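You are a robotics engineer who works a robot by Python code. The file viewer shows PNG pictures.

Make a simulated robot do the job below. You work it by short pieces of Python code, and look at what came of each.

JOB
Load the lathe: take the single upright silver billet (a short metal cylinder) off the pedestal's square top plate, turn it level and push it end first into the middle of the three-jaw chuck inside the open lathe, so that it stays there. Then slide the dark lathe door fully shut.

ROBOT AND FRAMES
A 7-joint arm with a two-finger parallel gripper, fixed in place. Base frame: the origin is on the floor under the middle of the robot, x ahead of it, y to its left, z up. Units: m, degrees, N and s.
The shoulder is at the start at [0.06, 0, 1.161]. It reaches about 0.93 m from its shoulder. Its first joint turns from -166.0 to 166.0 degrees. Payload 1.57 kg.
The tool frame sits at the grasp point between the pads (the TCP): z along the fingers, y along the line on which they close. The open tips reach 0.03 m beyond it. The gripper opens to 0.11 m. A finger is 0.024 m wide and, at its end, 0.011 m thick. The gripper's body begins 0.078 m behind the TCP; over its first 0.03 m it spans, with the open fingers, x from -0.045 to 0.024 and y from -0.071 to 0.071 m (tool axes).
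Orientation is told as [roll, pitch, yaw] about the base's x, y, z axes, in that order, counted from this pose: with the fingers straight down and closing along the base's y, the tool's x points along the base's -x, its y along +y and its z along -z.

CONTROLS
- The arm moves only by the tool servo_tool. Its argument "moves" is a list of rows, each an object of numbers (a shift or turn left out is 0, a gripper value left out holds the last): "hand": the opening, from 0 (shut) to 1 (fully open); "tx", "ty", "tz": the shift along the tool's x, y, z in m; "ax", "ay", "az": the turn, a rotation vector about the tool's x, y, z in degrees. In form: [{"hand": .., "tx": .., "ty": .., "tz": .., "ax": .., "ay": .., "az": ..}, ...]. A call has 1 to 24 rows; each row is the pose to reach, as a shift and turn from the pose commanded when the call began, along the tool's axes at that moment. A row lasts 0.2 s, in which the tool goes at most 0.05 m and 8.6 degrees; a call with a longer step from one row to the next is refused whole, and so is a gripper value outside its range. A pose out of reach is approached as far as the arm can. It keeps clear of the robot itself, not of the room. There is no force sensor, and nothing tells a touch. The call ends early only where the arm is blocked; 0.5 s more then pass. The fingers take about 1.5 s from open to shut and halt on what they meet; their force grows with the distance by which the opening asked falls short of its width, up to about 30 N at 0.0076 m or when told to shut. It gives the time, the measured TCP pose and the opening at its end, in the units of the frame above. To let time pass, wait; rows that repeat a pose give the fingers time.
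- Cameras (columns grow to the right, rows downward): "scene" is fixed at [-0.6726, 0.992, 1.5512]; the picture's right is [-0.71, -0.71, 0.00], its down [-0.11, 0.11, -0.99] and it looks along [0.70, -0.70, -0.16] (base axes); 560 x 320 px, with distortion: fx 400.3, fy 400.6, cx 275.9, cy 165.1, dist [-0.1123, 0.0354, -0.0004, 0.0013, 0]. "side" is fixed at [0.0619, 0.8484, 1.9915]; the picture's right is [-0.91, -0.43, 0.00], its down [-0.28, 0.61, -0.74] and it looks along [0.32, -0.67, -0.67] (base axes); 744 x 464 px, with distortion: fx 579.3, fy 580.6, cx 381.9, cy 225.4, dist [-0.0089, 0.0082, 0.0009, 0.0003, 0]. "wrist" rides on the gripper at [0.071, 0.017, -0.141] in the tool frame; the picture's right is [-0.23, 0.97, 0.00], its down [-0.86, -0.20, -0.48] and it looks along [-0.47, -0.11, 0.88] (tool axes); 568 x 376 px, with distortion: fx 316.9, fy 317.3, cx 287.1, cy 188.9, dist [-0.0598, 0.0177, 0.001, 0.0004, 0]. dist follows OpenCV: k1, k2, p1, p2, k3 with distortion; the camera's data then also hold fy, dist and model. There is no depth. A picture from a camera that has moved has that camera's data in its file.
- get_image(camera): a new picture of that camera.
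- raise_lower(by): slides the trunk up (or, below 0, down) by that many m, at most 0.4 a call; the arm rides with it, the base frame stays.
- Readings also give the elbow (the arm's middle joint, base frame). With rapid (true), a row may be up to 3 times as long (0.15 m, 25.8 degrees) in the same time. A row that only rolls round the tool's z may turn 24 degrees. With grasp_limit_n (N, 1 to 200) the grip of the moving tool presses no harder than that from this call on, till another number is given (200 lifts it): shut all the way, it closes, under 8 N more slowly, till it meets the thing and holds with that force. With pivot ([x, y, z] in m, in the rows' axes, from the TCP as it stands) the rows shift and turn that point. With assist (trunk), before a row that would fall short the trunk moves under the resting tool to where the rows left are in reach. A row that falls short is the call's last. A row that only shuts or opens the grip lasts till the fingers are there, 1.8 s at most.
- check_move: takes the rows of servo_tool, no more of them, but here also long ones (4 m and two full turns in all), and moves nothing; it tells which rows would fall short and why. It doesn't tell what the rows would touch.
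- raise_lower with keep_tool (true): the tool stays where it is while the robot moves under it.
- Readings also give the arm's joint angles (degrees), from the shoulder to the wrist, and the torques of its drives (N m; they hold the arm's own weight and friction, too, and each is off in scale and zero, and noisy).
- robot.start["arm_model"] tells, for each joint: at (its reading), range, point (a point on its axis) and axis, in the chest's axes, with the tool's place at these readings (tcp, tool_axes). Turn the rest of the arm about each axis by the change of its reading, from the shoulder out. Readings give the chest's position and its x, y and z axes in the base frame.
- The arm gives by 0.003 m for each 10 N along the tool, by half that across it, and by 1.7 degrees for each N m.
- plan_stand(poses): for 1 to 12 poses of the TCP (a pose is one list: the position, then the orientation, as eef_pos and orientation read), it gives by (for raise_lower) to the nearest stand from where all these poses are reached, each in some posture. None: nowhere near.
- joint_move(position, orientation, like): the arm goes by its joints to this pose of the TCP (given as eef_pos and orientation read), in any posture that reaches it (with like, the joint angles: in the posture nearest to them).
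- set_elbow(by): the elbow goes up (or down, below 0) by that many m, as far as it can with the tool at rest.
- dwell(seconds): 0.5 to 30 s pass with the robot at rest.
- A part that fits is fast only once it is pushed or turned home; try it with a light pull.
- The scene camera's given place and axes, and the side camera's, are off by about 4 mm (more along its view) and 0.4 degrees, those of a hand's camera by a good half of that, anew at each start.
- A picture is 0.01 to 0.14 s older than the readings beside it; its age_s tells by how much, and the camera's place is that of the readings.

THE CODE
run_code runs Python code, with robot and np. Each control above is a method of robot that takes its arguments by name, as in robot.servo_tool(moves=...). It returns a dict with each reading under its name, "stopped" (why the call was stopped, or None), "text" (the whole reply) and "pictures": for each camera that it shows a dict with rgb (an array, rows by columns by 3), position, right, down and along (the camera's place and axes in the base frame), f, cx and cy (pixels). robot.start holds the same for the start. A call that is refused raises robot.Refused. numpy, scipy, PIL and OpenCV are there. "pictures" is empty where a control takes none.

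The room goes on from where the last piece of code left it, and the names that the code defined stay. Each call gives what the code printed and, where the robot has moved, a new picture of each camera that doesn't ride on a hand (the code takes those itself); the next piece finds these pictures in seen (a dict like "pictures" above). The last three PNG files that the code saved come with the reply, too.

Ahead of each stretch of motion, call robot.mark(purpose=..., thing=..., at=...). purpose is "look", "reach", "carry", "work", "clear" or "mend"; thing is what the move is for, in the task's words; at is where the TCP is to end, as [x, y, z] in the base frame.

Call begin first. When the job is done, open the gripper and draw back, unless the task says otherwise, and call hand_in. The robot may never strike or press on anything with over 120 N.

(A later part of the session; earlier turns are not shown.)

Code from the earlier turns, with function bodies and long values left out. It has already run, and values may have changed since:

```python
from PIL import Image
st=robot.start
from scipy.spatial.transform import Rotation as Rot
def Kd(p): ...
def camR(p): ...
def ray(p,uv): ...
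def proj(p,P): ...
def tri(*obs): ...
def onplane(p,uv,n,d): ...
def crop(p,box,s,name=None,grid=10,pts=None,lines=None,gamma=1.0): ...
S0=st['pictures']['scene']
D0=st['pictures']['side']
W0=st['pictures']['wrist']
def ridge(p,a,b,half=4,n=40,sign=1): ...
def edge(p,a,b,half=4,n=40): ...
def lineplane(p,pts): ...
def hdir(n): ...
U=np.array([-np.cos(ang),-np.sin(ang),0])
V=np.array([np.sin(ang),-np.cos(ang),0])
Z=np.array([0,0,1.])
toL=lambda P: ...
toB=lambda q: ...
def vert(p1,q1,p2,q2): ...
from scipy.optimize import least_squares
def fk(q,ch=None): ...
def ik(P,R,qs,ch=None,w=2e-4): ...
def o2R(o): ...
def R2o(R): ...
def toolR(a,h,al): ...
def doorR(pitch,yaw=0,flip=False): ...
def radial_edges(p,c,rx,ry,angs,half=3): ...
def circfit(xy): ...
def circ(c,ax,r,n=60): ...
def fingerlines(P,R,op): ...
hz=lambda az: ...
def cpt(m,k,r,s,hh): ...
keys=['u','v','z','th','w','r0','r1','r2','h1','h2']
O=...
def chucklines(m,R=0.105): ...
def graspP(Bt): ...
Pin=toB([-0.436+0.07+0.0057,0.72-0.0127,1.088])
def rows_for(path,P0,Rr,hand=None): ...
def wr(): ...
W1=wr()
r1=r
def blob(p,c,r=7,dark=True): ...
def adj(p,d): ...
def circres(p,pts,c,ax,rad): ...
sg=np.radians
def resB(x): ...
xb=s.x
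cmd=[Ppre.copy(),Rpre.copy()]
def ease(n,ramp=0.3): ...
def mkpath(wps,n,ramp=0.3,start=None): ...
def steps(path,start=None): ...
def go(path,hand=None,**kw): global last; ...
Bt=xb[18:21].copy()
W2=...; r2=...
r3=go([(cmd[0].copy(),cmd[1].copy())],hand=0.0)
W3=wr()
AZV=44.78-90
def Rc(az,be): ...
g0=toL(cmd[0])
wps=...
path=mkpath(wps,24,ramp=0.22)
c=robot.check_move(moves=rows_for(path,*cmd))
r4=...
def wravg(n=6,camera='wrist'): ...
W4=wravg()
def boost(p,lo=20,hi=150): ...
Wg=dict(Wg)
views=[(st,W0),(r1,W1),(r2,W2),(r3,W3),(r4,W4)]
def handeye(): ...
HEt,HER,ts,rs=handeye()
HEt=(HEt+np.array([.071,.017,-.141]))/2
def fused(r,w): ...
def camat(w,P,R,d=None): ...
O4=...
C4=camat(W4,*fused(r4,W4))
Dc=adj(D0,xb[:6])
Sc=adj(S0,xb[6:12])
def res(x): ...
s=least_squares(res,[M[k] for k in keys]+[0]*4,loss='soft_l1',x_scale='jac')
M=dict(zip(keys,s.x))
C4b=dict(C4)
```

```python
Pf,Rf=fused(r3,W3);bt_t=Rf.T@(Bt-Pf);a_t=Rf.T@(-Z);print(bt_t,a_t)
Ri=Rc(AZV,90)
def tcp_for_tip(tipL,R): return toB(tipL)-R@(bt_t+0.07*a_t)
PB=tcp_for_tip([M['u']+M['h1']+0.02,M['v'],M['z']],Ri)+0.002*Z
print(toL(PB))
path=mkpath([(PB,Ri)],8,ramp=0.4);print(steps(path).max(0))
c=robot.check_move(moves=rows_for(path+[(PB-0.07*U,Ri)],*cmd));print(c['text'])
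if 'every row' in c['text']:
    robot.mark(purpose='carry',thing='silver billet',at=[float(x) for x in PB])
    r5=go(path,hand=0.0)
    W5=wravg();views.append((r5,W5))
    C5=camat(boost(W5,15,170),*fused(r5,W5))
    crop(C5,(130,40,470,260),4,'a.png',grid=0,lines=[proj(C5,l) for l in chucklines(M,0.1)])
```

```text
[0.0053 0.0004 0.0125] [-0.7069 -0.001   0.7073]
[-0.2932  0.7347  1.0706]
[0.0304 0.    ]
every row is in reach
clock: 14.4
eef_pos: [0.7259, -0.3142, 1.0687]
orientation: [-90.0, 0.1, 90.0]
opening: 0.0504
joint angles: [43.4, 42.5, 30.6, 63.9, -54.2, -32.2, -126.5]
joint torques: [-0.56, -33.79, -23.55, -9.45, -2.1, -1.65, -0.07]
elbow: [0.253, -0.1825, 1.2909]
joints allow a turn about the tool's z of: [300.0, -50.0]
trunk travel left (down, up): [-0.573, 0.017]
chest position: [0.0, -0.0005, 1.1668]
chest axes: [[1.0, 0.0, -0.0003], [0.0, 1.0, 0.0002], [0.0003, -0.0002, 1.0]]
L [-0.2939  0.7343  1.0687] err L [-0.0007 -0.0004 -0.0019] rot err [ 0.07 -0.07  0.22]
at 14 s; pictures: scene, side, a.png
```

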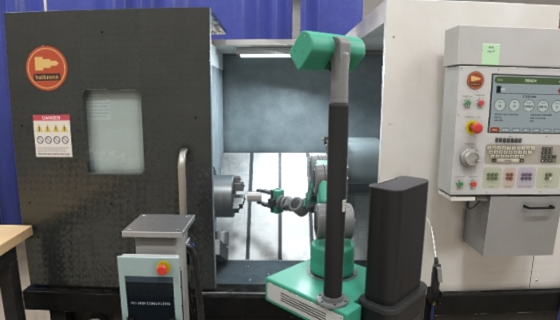

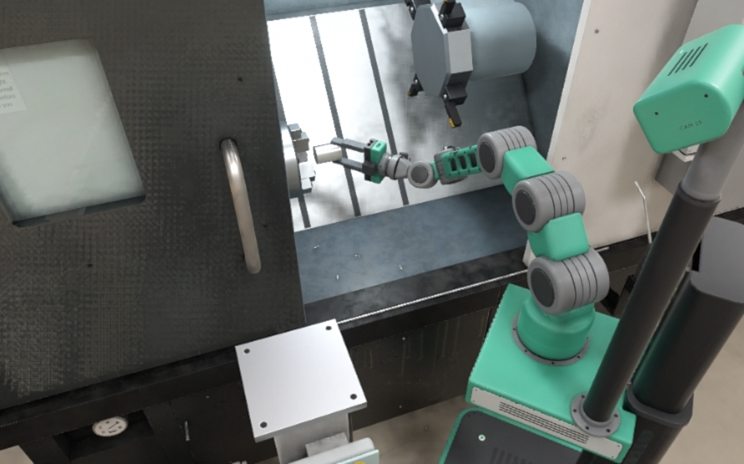

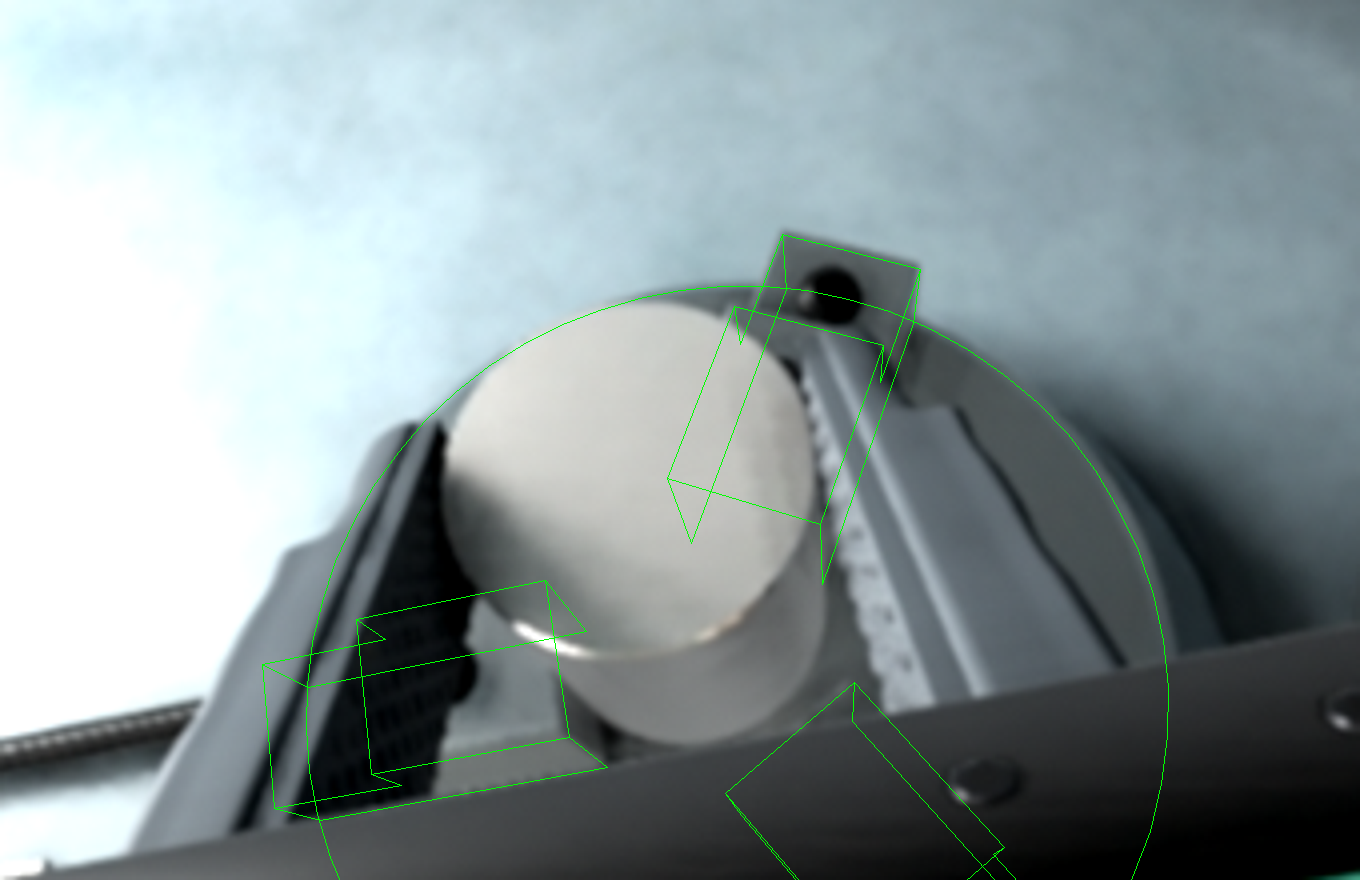

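```python
S5=wravg(6,'scene');D5=wravg(6,'side')
crop(boost(W5,10,150),(295,85,385,150),13,'a.png',grid=5)
crop(boost(W5,10,150),(225,175,360,245),9,'b.png',grid=5)
crop(D5,(275,110,375,200),12,'c.png',grid=10)
```

```text
at 14 s; pictures: a.png, b.png, c.png
```

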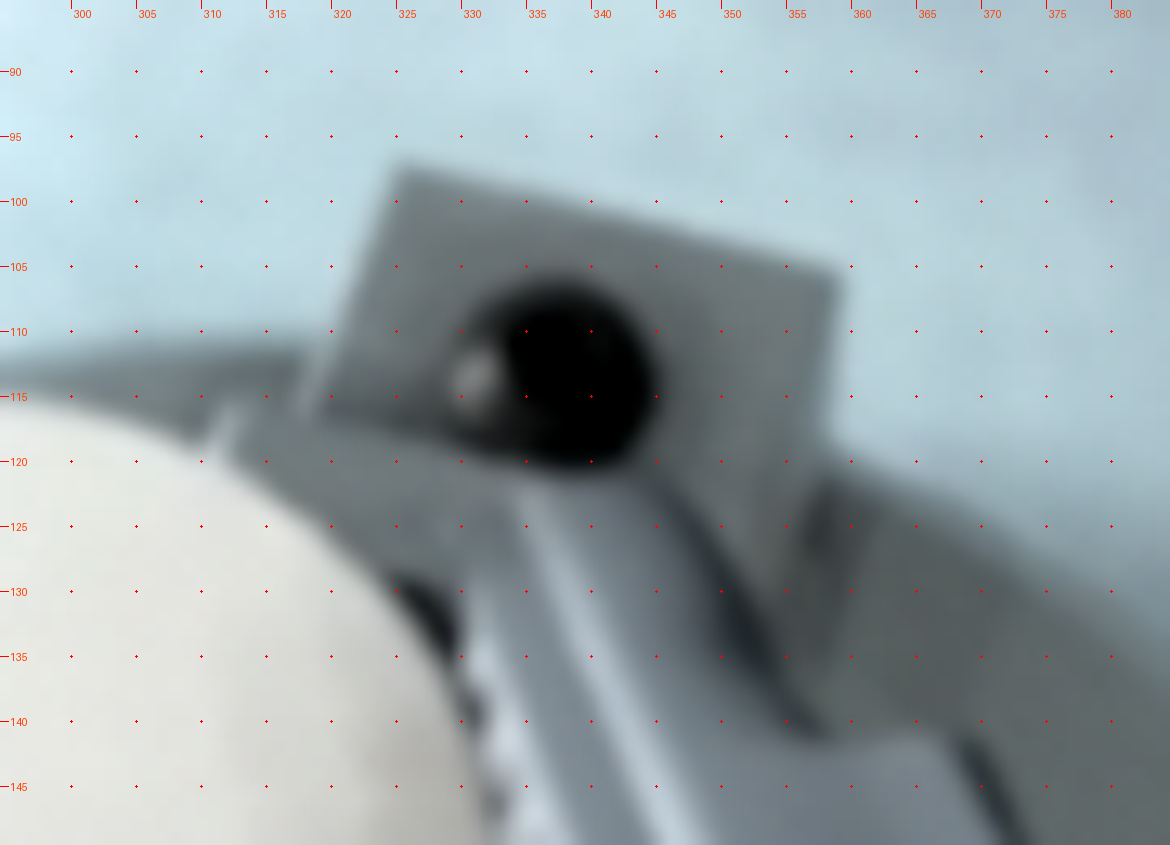

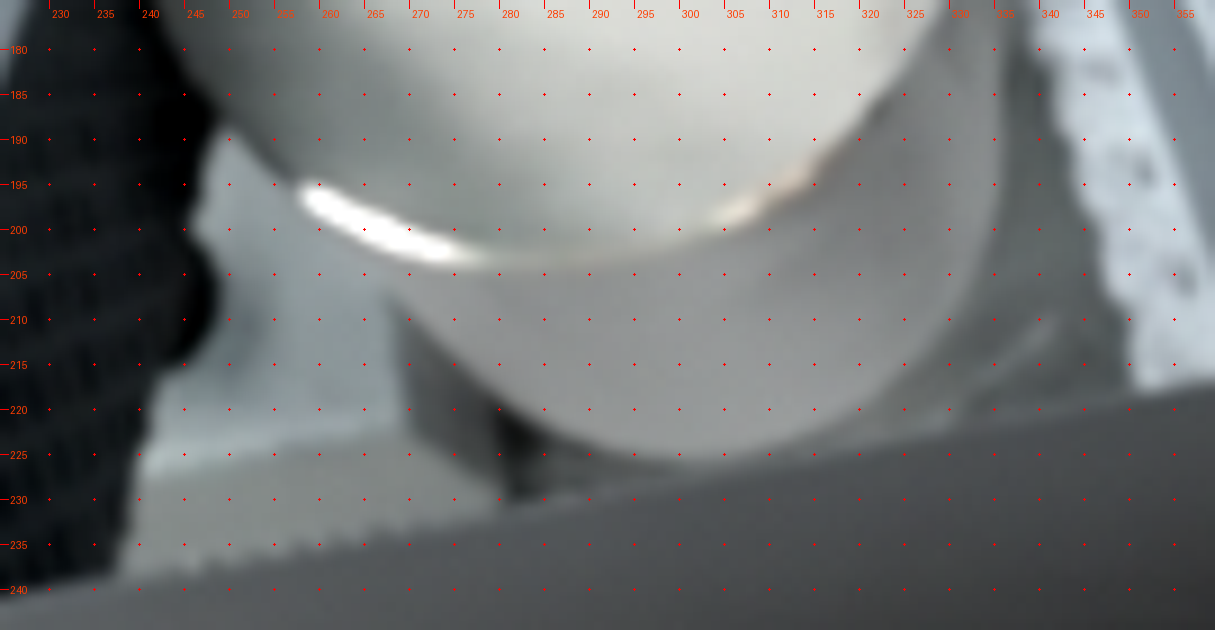

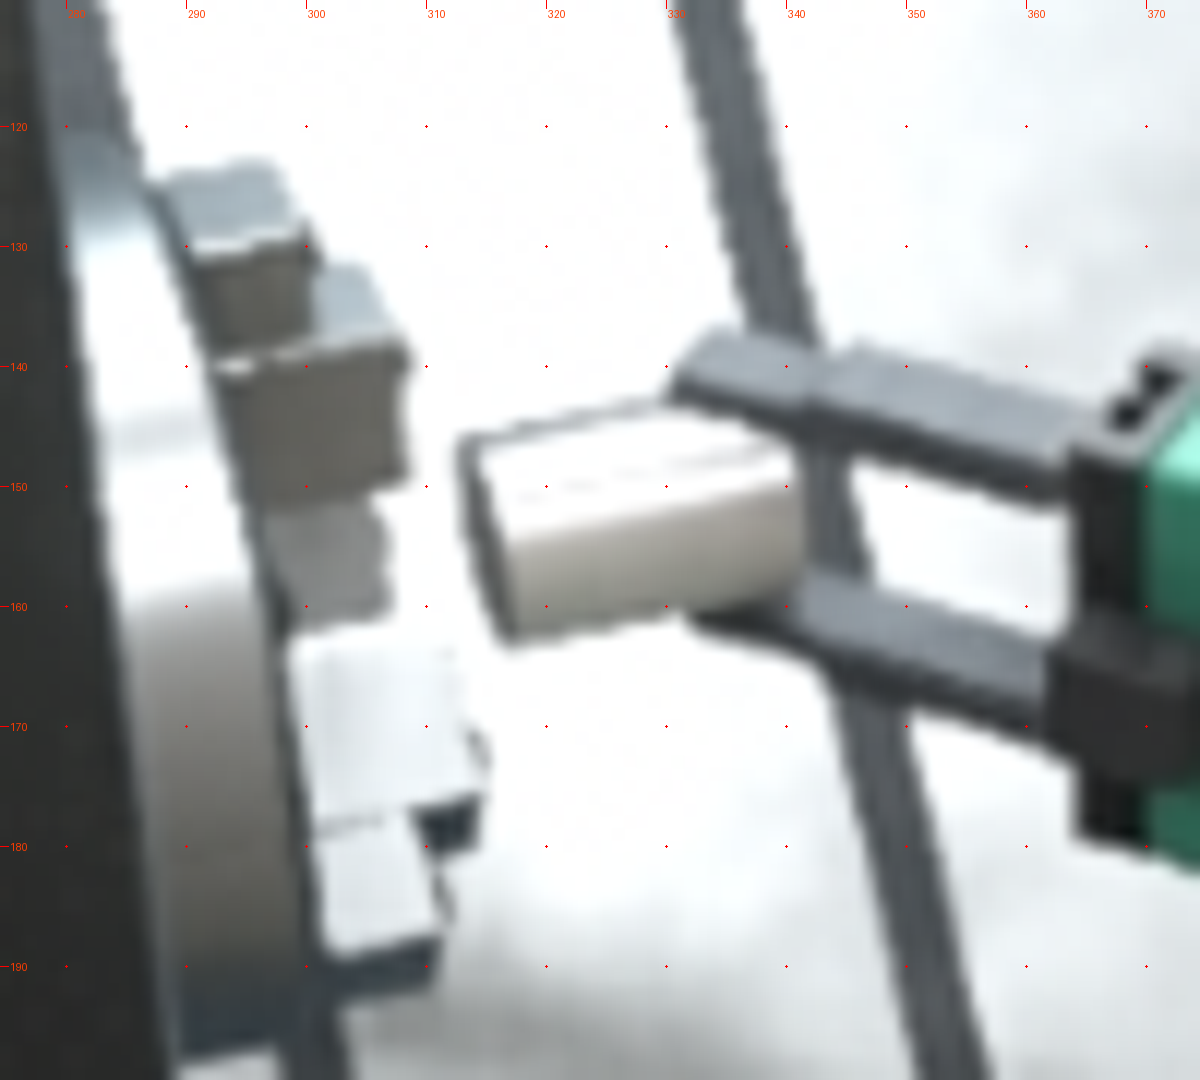

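```python
O5=[(2,'r2',1,'h2',(324.8,96.7)),(2,'r2',-1,'h2',(359.7,105.4)),(2,'r1',1,'h1',(311.8,115.3)),(0,'r0',1,'h1',(269.8,222.3)),(0,'r0',1,0,(281,230.5))]
BO={4:[(0,'b1','h1',(250,45)),(0,'b2','h2',(225,64)),(1,'b1','h1',(335.6,62.8)),(1,'b2','h2',(358.7,94.7))],5:[(2,'b2','h2',(337,113.7))]}
En=radial_edges(W5,(286,159.8),47,44.7,np.r_[np.arange(225,300,6),np.arange(305,325,6),np.arange(0,50,8)],3)
Ef=radial_edges(W5,(301.3,193),34,33,np.r_[np.arange(-10,30,6),np.arange(90,135,6)],3)
En3=radial_edges(W3,(286,159.8),47,44.7,np.r_[np.arange(20,290,8)],3)
keys2=keys+['b1','b2','dr0','dr1','dr2','tu','tv']
F4=fused(r4,W4);F5=fused(r5,W5);F3=fused(r3,W3)
def pose(F,d): return F[0]+toB(d[:3]),Rot.from_rotvec(toB(d[3:])).as_matrix()@F[1]
def cp2(m,k,r,s,hh):
    X=cpt(m,k,m[r]+(m['dr%d'%k] if r=='r0' else 0),s,(m[hh] if hh else 0)+(0.002 if r[0]=='b' else 0))
    c=toB([m['u'],m['v'],m['z']]);return c+Rot.from_rotvec(m['tu']*Z+m['tv']*V).as_matrix()@(X-c)
def res5(x):
    m=dict(zip(keys2,x));y=x[len(keys2):];d4,d5,cw,sh=y[:6],y[6:12],y[12:18],y[18:22]
    ps=np.r_[[.0004]*3,[sg(.1)]*3]
    out=[d4/ps,d5/ps,(cw-xb[12:18])/np.r_[[.0008]*3,[sg(.15)]*3],sh/.8,np.array([m['dr0'],m['dr1'],m['dr2']])/.001,[m['tu']/sg(.1),m['tv']/sg(.02)]]
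    C={4:camat(W4,*pose(F4,d4),cw),5:camat(W5,*pose(F5,d5),cw)}
    for n,OO in((4,O4),(5,O5)):
        for k,r,s,hh,uv in OO: out.append((proj(C[n],cp2(m,k,r,s,hh))[0]-uv)/0.5)
        for k,r,hh,uv in BO[n]: out.append((proj(C[n],cp2(m,k,r,0,hh))[0]-uv)/0.4)
    for p,k,r,s,hh,uv in O:
        out.append((proj(Sc if p is S0 else Dc,cp2(m,k,r,s,hh))[0]-uv-(sh[2:] if p is S0 else sh[:2]))/1.0)
    return np.concatenate(out)
x0=np.r_[[M[k] for k in keys],0.048,0.083,0,0,0,0,0,np.zeros(12),xb[12:18],np.zeros(4)]
s=least_squares(res5,x0,loss='soft_l1',x_scale='jac');M2=dict(zip(keys2,s.x));y=s.x[len(keys2):]
print({k:round(float(v),4) for k,v in M2.items()});print(y[:18].reshape(3,6),y[18:]);print(res5(s.x)[27:91].round(1))
cw=y[12:18];P5,R5=pose(F5,y[6:12]);C5=camat(boost(W5,15,170),P5,R5,cw)
# billet in the tool frame, with the same hand-eye
C0=camat(W5,np.zeros(3),np.eye(3),cw)
def resb(x):
    c=x[:3];a=a_t+np.array([.707,0,.707])*x[3]+np.array([0,1,0])*x[4];a/=np.linalg.norm(a)
    return np.r_[circres(C0,En,c,a,0.0251)/.4,circres(C0,Ef,c+0.07*a,a,0.0251)/.4,x[3:5]/sg(.5),(c-bt_t)@a_t/.001]
sb=least_squares(resb,np.r_[bt_t,0,0],x_scale=1e-3,loss='soft_l1');print(sb.x[:3],np.degrees(sb.x[3:]),resb(sb.x).round(1))
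bt2=sb.x[:3];a2=a_t+np.array([.707,0,.707])*sb.x[3]+np.array([0,1,0])*sb.x[4];a2/=np.linalg.norm(a2)
tip=P5+R5@(bt2+0.07*a2);near=P5+R5@bt2
print('tip',toL(tip),'near',toL(near),'axis',toL(R5@a2));print('offset of tip from centre',toL(tip)-[M2['u'],M2['v'],M2['z']])
crop(C5,(215,85,385,245),7,'a.png',grid=0,lines=[proj(C5,l) for l in chucklines(M2,0.1)]+[proj(C5,circ(c,R5@a2,.0251)) for c in(tip,near)])
D5c=adj(D5,xb[:6])
crop(D5c,(275,110,375,200),12,'b.png',grid=0,lines=[proj(D5c,l) for l in chucklines(M2,0.1)]+[proj(D5c,circ(c,R5@a2,.0251)) for c in(tip,near)])
```

```text
{'u': -0.4331, 'v': 0.7486, 'z': 1.0683, 'th': -0.0497, 'w': 0.0329, 'r0': 0.0285, 'r1': 0.0693, 'r2': 0.0987, 'h1': 0.0441, 'h2': 0.0262, 'b1': 0.0518, 'b2': 0.0843, 'dr0': 0.0005, 'dr1': -0.0003, 'dr2': -0.0002, 'tu': -0.0003, 'tv': 0.0}
[[ 0.0001  0.0001  0.0001  0.0002 -0.0004 -0.0004]
 [-0.0001 -0.0001 -0.0001  0.0001  0.0002  0.0002]
 [ 0.      0.0028  0.0004 -0.0004  0.0022 -0.0008]] [-0.2453 -0.0988 -0.1447 -0.0165]
[-2.3  0.5  0.1  0.5 -0.5  0.2 -0.2  1.6  2.4 -1.4 -4.3  0.7  2.2  0.
  0.3 -0.9 -0.5  0.8  0.2  0.1 -0.1  0.3  0.8 -0.5 -0.9 -0.3  0.5 -3.
 -1.  -0.4 -0.8 -0.8  0.1  0.7 -0.6  1.4 -0.6 -1.   0.3  0.8  0.6  0.3
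  0.4 -0.1 -0.1 -0.5  0.3 -0.2  0.3 -0.3  0.6 -0.1 -0.1  0.4 -0.6  0.3
  1.7 -0.7  1.7  0.7 -1.  -0.3 -0.3 -0.1]
[0.0039 0.0008 0.0157] [-0.791   0.0113] [ 0.7 -0.1 -0.9 -1.7 -0.6 -0.  -0.4 -0.5 -0.3  0.6  0.8  0.9  0.5 -0.2
 -0.4 -0.5  0.9  6.  -0.7 -0.6 -0.6 -0.5 -0.5  0.4  1.   0.5  0.1  0.2
 -0.1 -0.1 -0.8 -0.5 -0.3 -0.4 -0.2 -0.   0.9  1.2  1.  -1.6  0.   3.2]
tip [-0.3727  0.747   1.0678] near [-0.3027  0.7483  1.0679] axis [-0.9998 -0.0173 -0.0014]
offset of tip from centre [ 0.0604 -0.0015 -0.0005]
at 14 s; pictures: a.png, b.png
```

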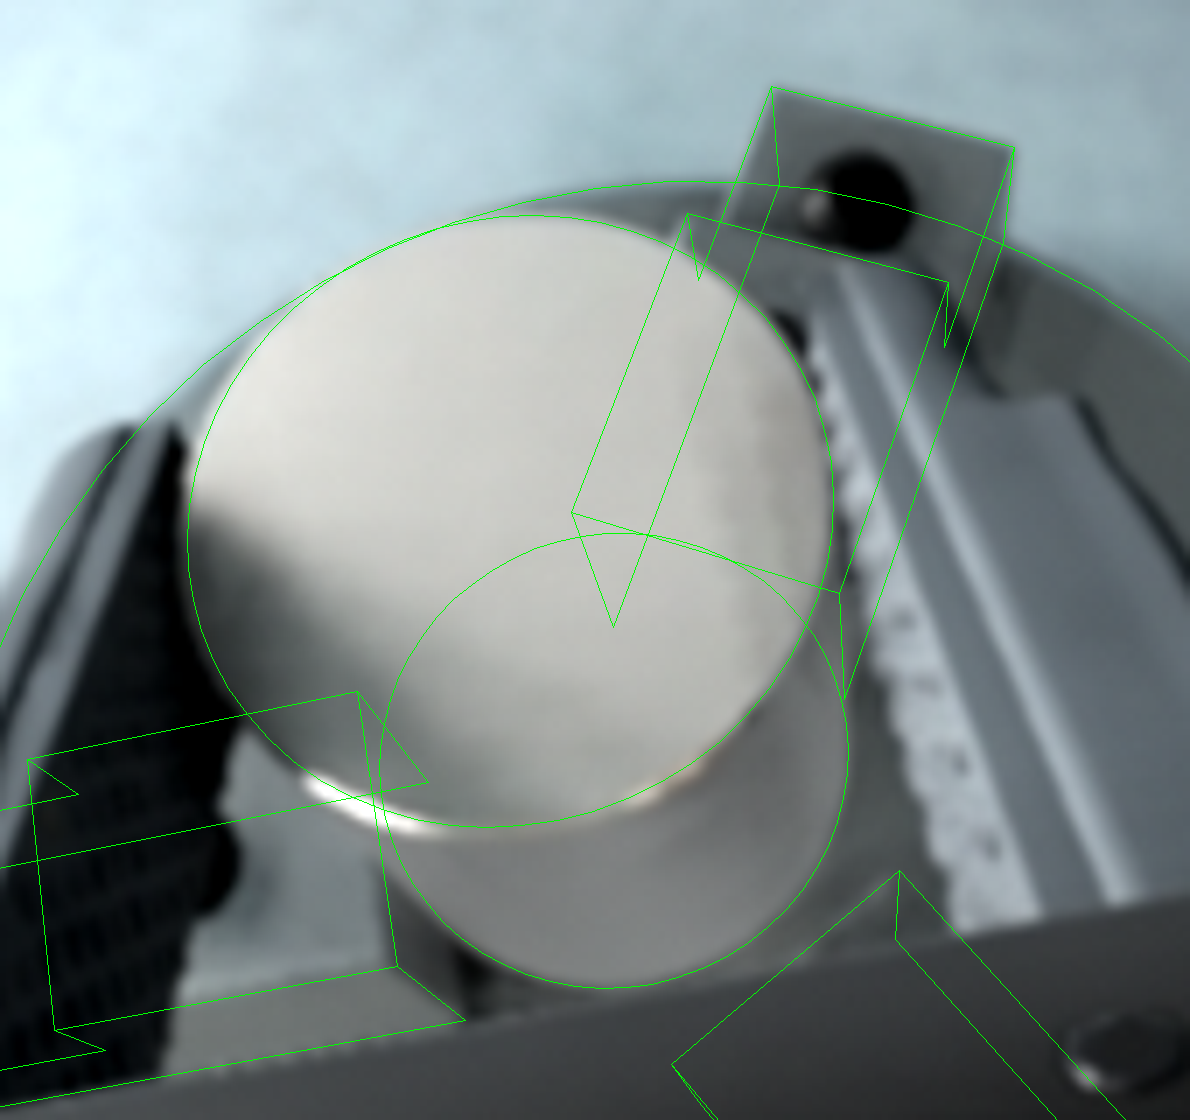

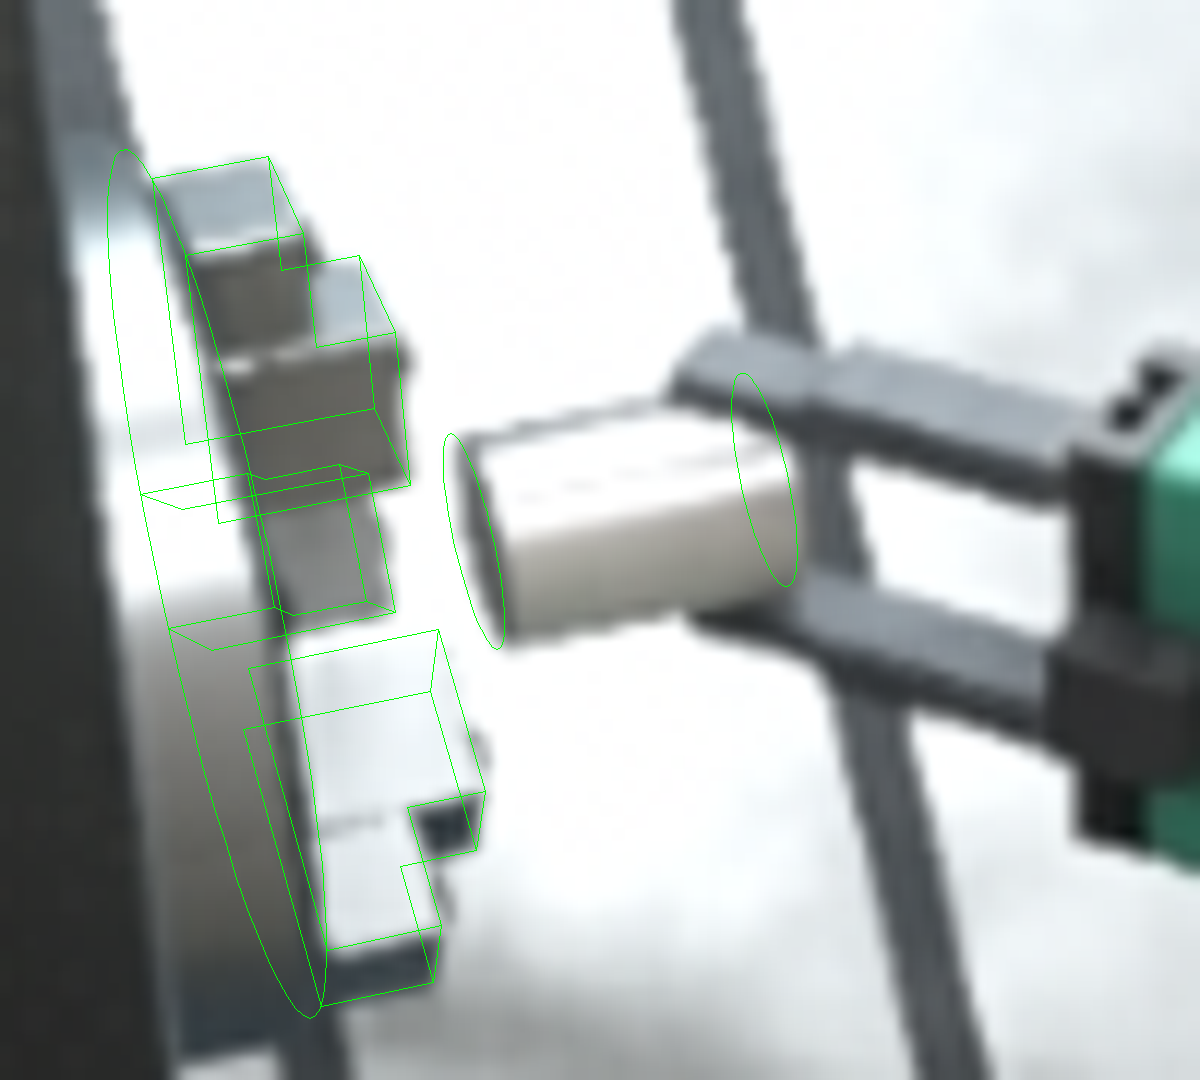

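```python
tip=P5+R5@(bt_t+0.07*a_t);off=toL(tip)-[M2['u'],M2['v'],M2['z']];print(off,toL(R5@a_t))
Pax=cmd[0]-toB([0,off[1],off[2]])
Rin=Rot.from_rotvec(-sg(0.15)*Z).as_matrix()@Ri
Pax=Pax+ (Ri-Rin)@(bt_t+0.07*a_t)
Phome=Pax-U*off[0]
path=mkpath([(Pax-U*0.012,Rin),(Phome+U*0.030,Rin)],7,ramp=0.3);print(steps(path).max(0))
robot.mark(purpose='work',thing='silver billet into the chuck',at=[float(x) for x in Phome])
r6=go(path,hand=0.0)
W6=wravg();views.append((r6,W6));P6,R6=fused(r6,W6)
C6=camat(boost(W6,15,170),P6,R6,cw)
tip=P6+R6@(bt_t+0.07*a_t);near=P6+R6@bt_t;print(toL(tip)-[M2['u'],M2['v'],M2['z']],toL(R6@a_t))
crop(C6,(215,65,385,245),6,'a.png',grid=0,lines=[proj(C6,l) for l in chucklines(M2,0.1)]+[proj(C6,circ(c,R6@a_t,.0251)) for c in(tip,near)])
D6=wravg(4,'side');crop(D6,(275,110,375,200),10,'b.png',grid=10)
```

```text
[ 0.0636 -0.0018  0.    ] [-1.     -0.0035 -0.0012]
[0.0062 0.0832]
clock: 16.2
eef_pos: [0.751, -0.2933, 1.0694]
orientation: [-90.0, 0.1, 89.9]
opening: 0.0504
joint angles: [39.5, 43.0, 29.7, 63.3, -49.9, -33.8, -123.5]
joint torques: [-1.43, -34.66, -23.48, -9.44, -1.89, -1.86, -0.06]
elbow: [0.2661, -0.1687, 1.2908]
joints allow a turn about the tool's z of: [290.0, -50.0]
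trunk travel left (down, up): [-0.573, 0.017]
chest position: [0.0001, -0.0005, 1.1668]
chest axes: [[1.0, 0.0, -0.0004], [0.0, 1.0, 0.0002], [0.0004, -0.0002, 1.0]]
L [-0.3265  0.7372  1.0694] err L [ 0.0004  0.0008 -0.0012] rot err [ 0.07 -0.07  0.27]
[0.0314 0.0006 0.0006] [-1.     -0.0026 -0.0011]
at 16 s; pictures: scene, side, a.png, b.png
```

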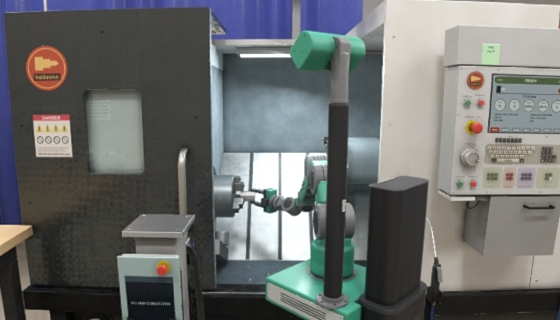

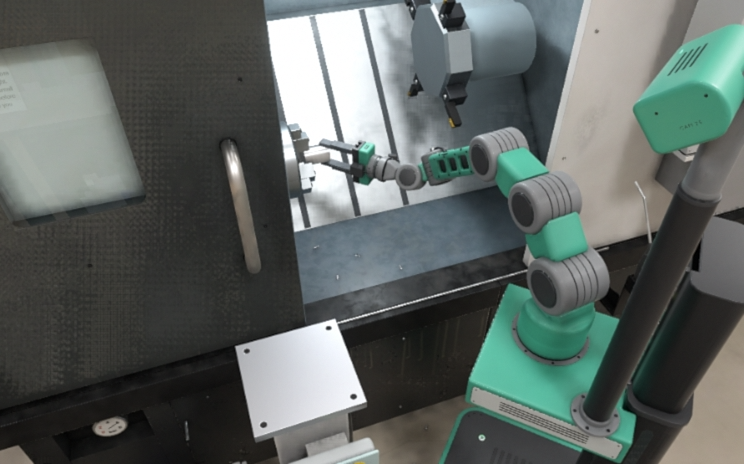

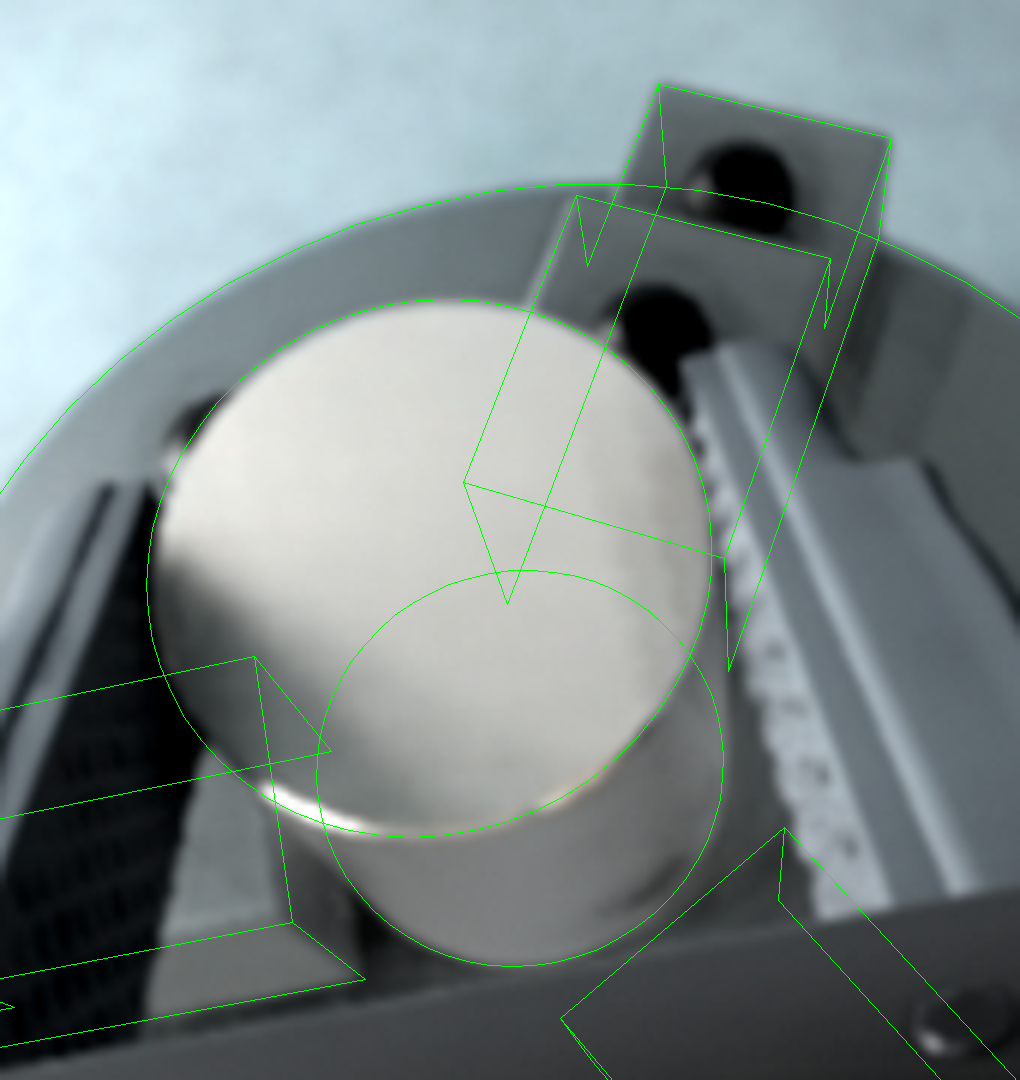

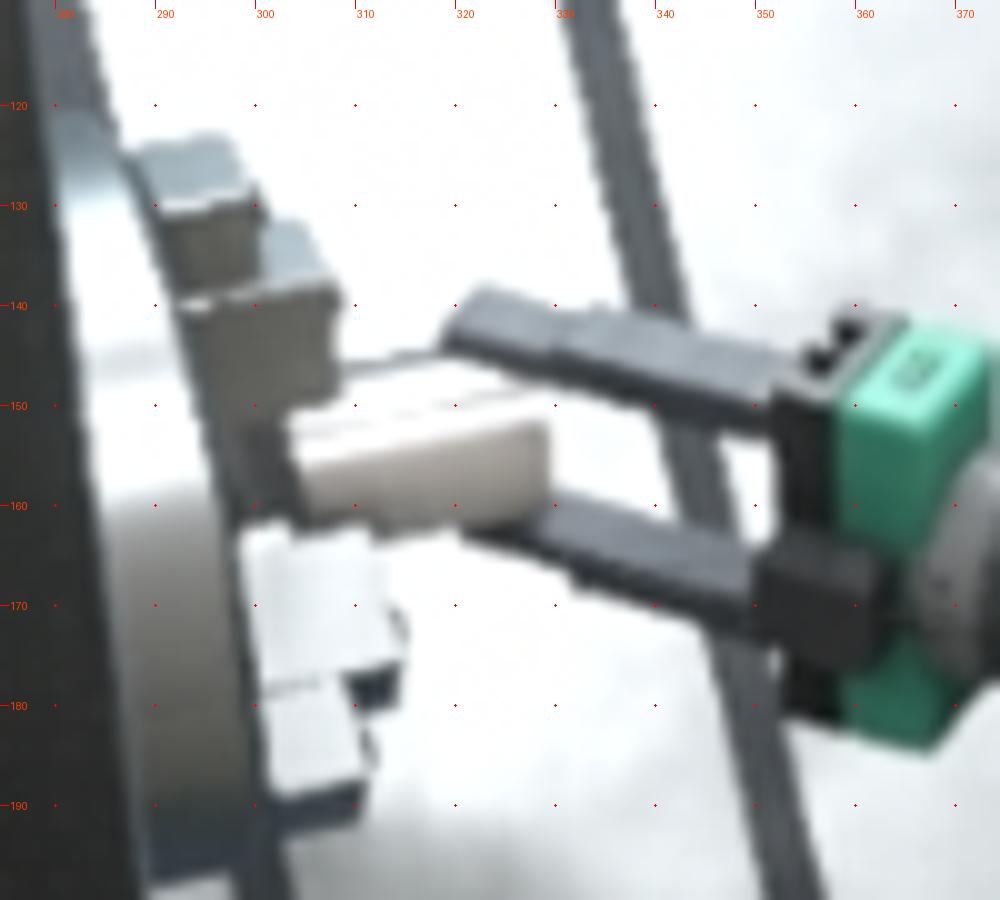

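```python
Pend=cmd[0]-U*(0.0314+0.0035)-0.0004*Z-0.0003*V
path=mkpath([(Pend,Rin)],8,ramp=0.35);print(steps(path).max(0))
robot.mark(purpose='work',thing='silver billet into the chuck',at=[float(x) for x in Pend])
r7=go(path,hand=0.0)
W7=wravg();views.append((r7,W7));P7,R7=fused(r7,W7)
C7=camat(boost(W7,15,170),P7,R7,cw)
tip=P7+R7@(bt_t+0.07*a_t);near=P7+R7@bt_t;print(toL(tip)-[M2['u'],M2['v'],M2['z']],toL(R7@a_t))
crop(C7,(205,35,395,245),5,'a.png',grid=0,lines=[proj(C7,l) for l in chucklines(M2,0.1)]+[proj(C7,circ(c,R7@a_t,.0251)) for c in(tip,near)])
D7=wravg(4,'side');crop(D7,(275,110,375,200),10,'b.png',grid=10)
S7=wravg(4,'scene');crop(S7,(205,165,285,225),12,'c.png',grid=10)
```

```text
[0.0059 0.    ]
clock: 18.3
eef_pos: [0.7725, -0.2706, 1.0691]
orientation: [-90.3, -0.3, 89.3]
opening: 0.0504
joint angles: [35.2, 43.5, 29.1, 63.0, -44.7, -36.3, -119.9]
joint torques: [-7.75, -35.26, -24.68, -10.4, -3.19, -1.06, -0.16]
elbow: [0.2779, -0.1522, 1.2918]
joints allow a turn about the tool's z of: [290.0, -50.0]
trunk travel left (down, up): [-0.573, 0.017]
chest position: [0.0001, -0.0015, 1.1666]
chest axes: [[1.0, -0.0014, 0.0003], [0.0014, 1.0, 0.0008], [-0.0003, -0.0008, 1.0]]
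L [-0.3577  0.7362  1.0691] err L [ 0.0041  0.0002 -0.0011] rot err [ 0.    0.42 -0.33]
[0.0003 0.0013 0.0005] [-0.9999  0.0089  0.0076]
at 18 s; pictures: scene, side, a.png, b.png, c.png
```

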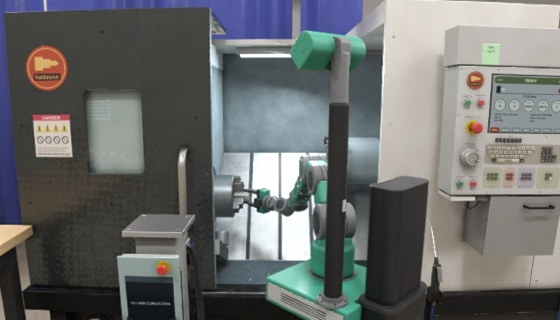

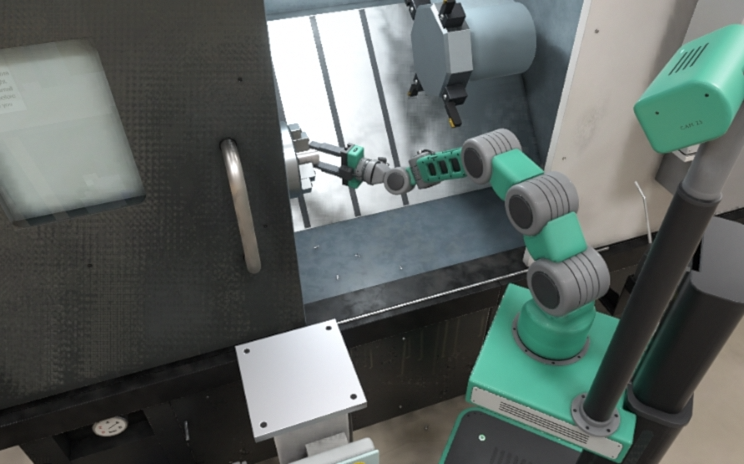

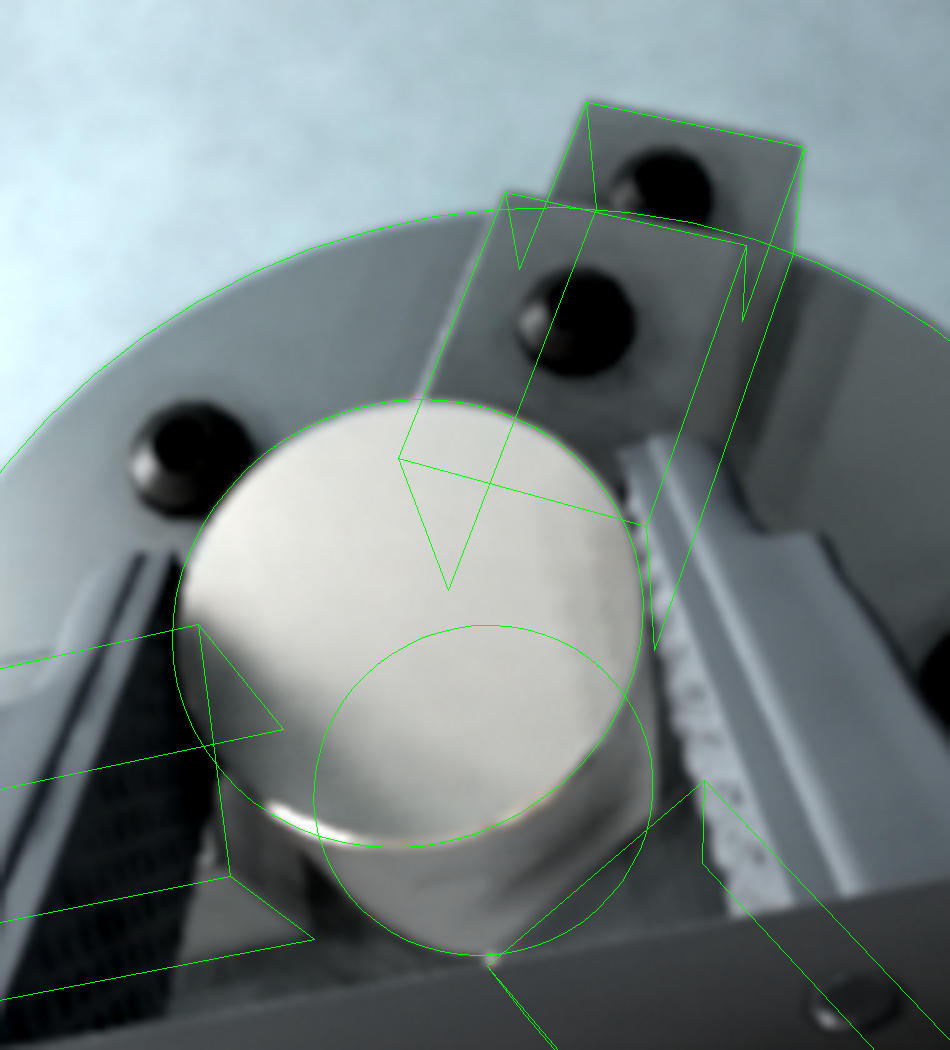

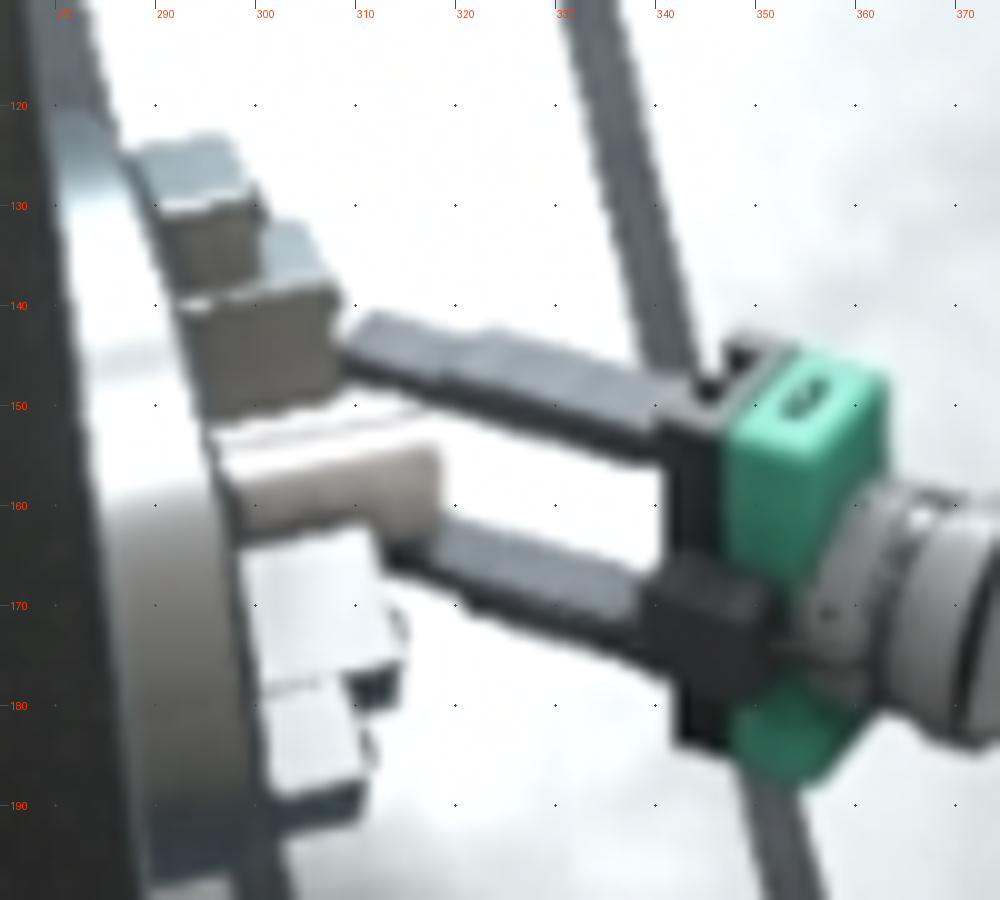

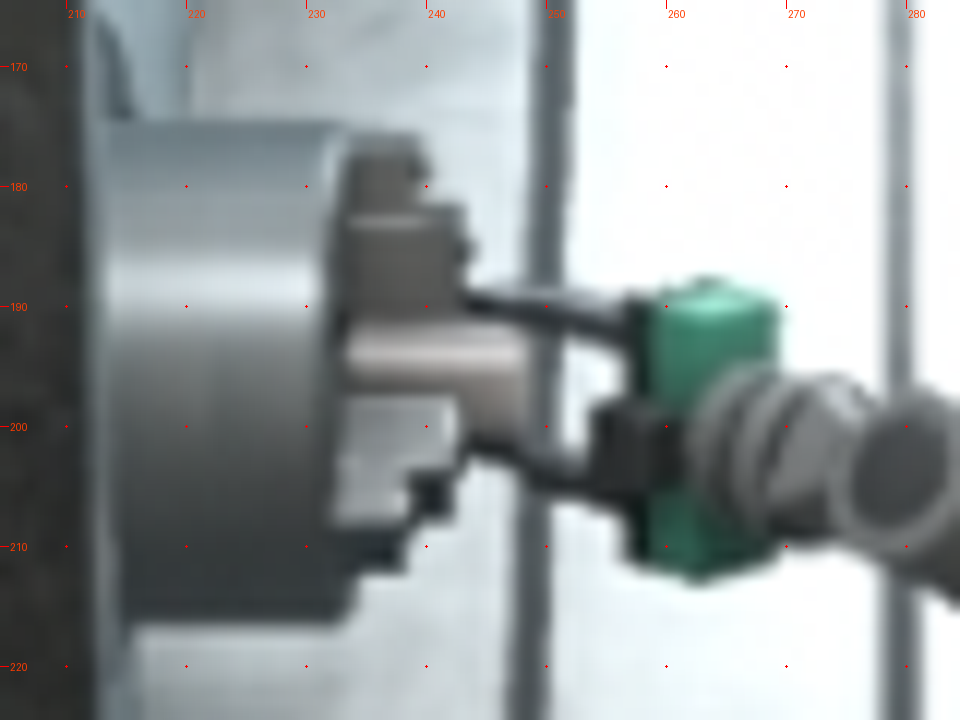

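```python
a=crop(boost(W6,10,170),(225,105,360,240),5,grid=10);b=crop(boost(W7,10,170),(225,105,360,240),5,grid=10)
im=Image.new('RGB',(a.width*2,a.height));im.paste(a,(0,0));im.paste(b,(a.width,0));im.save('a.png')
for nm,W in (('5',W5),('6',W6),('7',W7)):
    e1=radial_edges(W,(286,159.8),47,44.7,[230,250,270,290,310,20,40,70,90],3)
    e2=radial_edges(W,(301.3,193),34,33,[-10,0,10,95,105,115,125],3)
    print(nm,np.linalg.norm(e1-(286,159.8),axis=1).round(2),np.linalg.norm(e2-(301.3,193),axis=1).round(2))
```

```text
5 [42.87 43.08 44.05 46.32 47.41 45.64 44.02 43.78 44.7 ] [34.92 34.35 34.17 32.61 32.67 32.88 33.48]
6 [43.67 43.83 44.85 46.22 47.86 45.59 43.97 43.58 44.7 ] [34.97 34.4  34.07 32.61 32.72 32.93 33.38]
7 [43.92 43.83 45.   46.42 47.81 45.64 44.07 43.93 44.7 ] [35.22 34.7  32.82 32.51 32.67 32.73 32.93]
at 18 s; pictures: a.png
```

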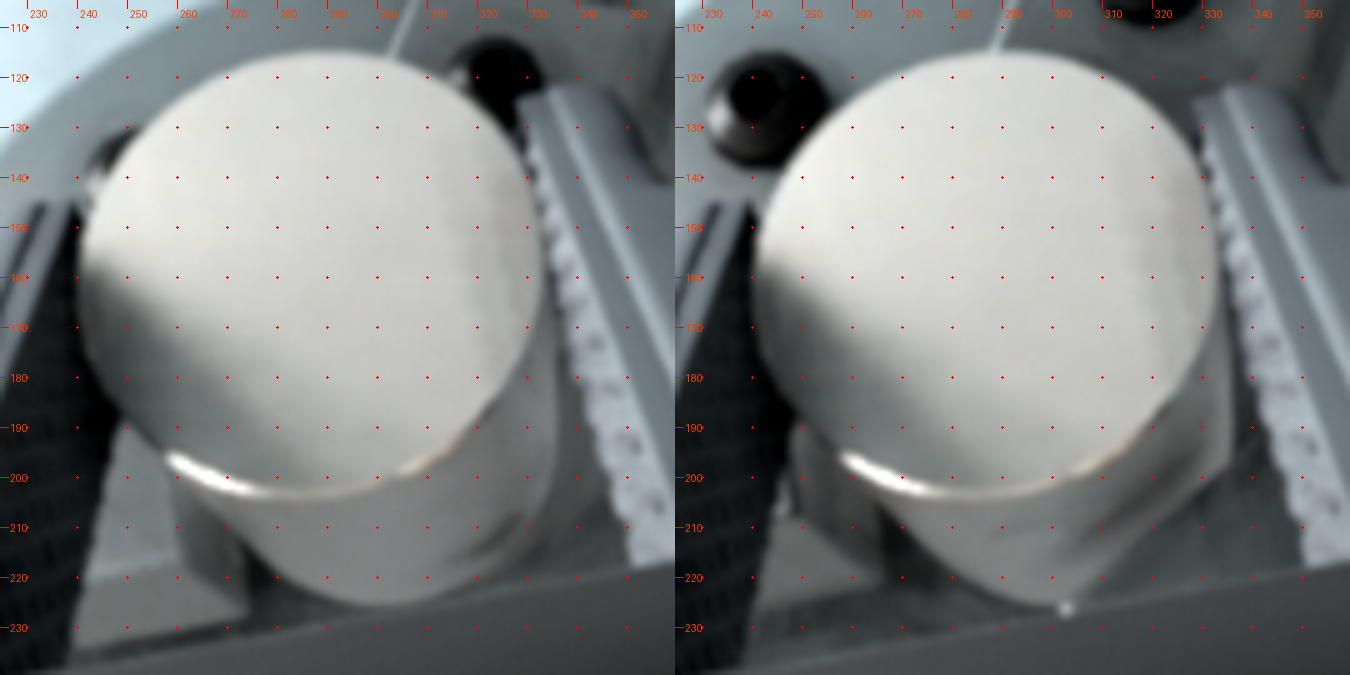

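```python
Pend=cmd[0]-U*0.0045
robot.mark(purpose='work',thing='silver billet into the chuck',at=[float(x) for x in P7])
r8=go(mkpath([(Pend,Rin)],2),hand=0.0)
W8=wravg();views.append((r8,W8));P8,R8=fused(r8,W8)
C8=camat(boost(W8,15,170),P8,R8,cw)
tip=P8+R8@(bt_t+0.07*a_t);near=P8+R8@bt_t;print(toL(tip)-[M2['u'],M2['v'],M2['z']],toL(R8@a_t))
crop(C8,(205,35,395,245),5,'a.png',grid=0,lines=[proj(C8,l) for l in chucklines(M2,0.1)]+[proj(C8,circ(c,R8@a_t,.0251)) for c in(tip,near)])
```

```text
clock: 18.8
eef_pos: [0.7726, -0.2706, 1.0691]
orientation: [-90.3, -0.3, 89.3]
opening: 0.0504
joint angles: [35.1, 43.5, 29.1, 63.0, -44.5, -36.3, -119.8]
joint torques: [-11.19, -35.26, -25.02, -10.78, -3.93, -0.52, -0.16]
elbow: [0.2779, -0.1522, 1.2918]
joints allow a turn about the tool's z of: [290.0, -50.0]
trunk travel left (down, up): [-0.573, 0.017]
chest position: [-0.0003, -0.0019, 1.1666]
chest axes: [[1.0, -0.0013, 0.0008], [0.0013, 1.0, 0.0012], [-0.0008, -0.0012, 1.0]]
L [-0.3578  0.7363  1.0691] err L [ 0.0085  0.0002 -0.0011] rot err [ 0.    0.42 -0.33]
[0.0003 0.0014 0.0005] [-0.9999  0.0093  0.0077]
at 19 s; pictures: scene, side, a.png
```

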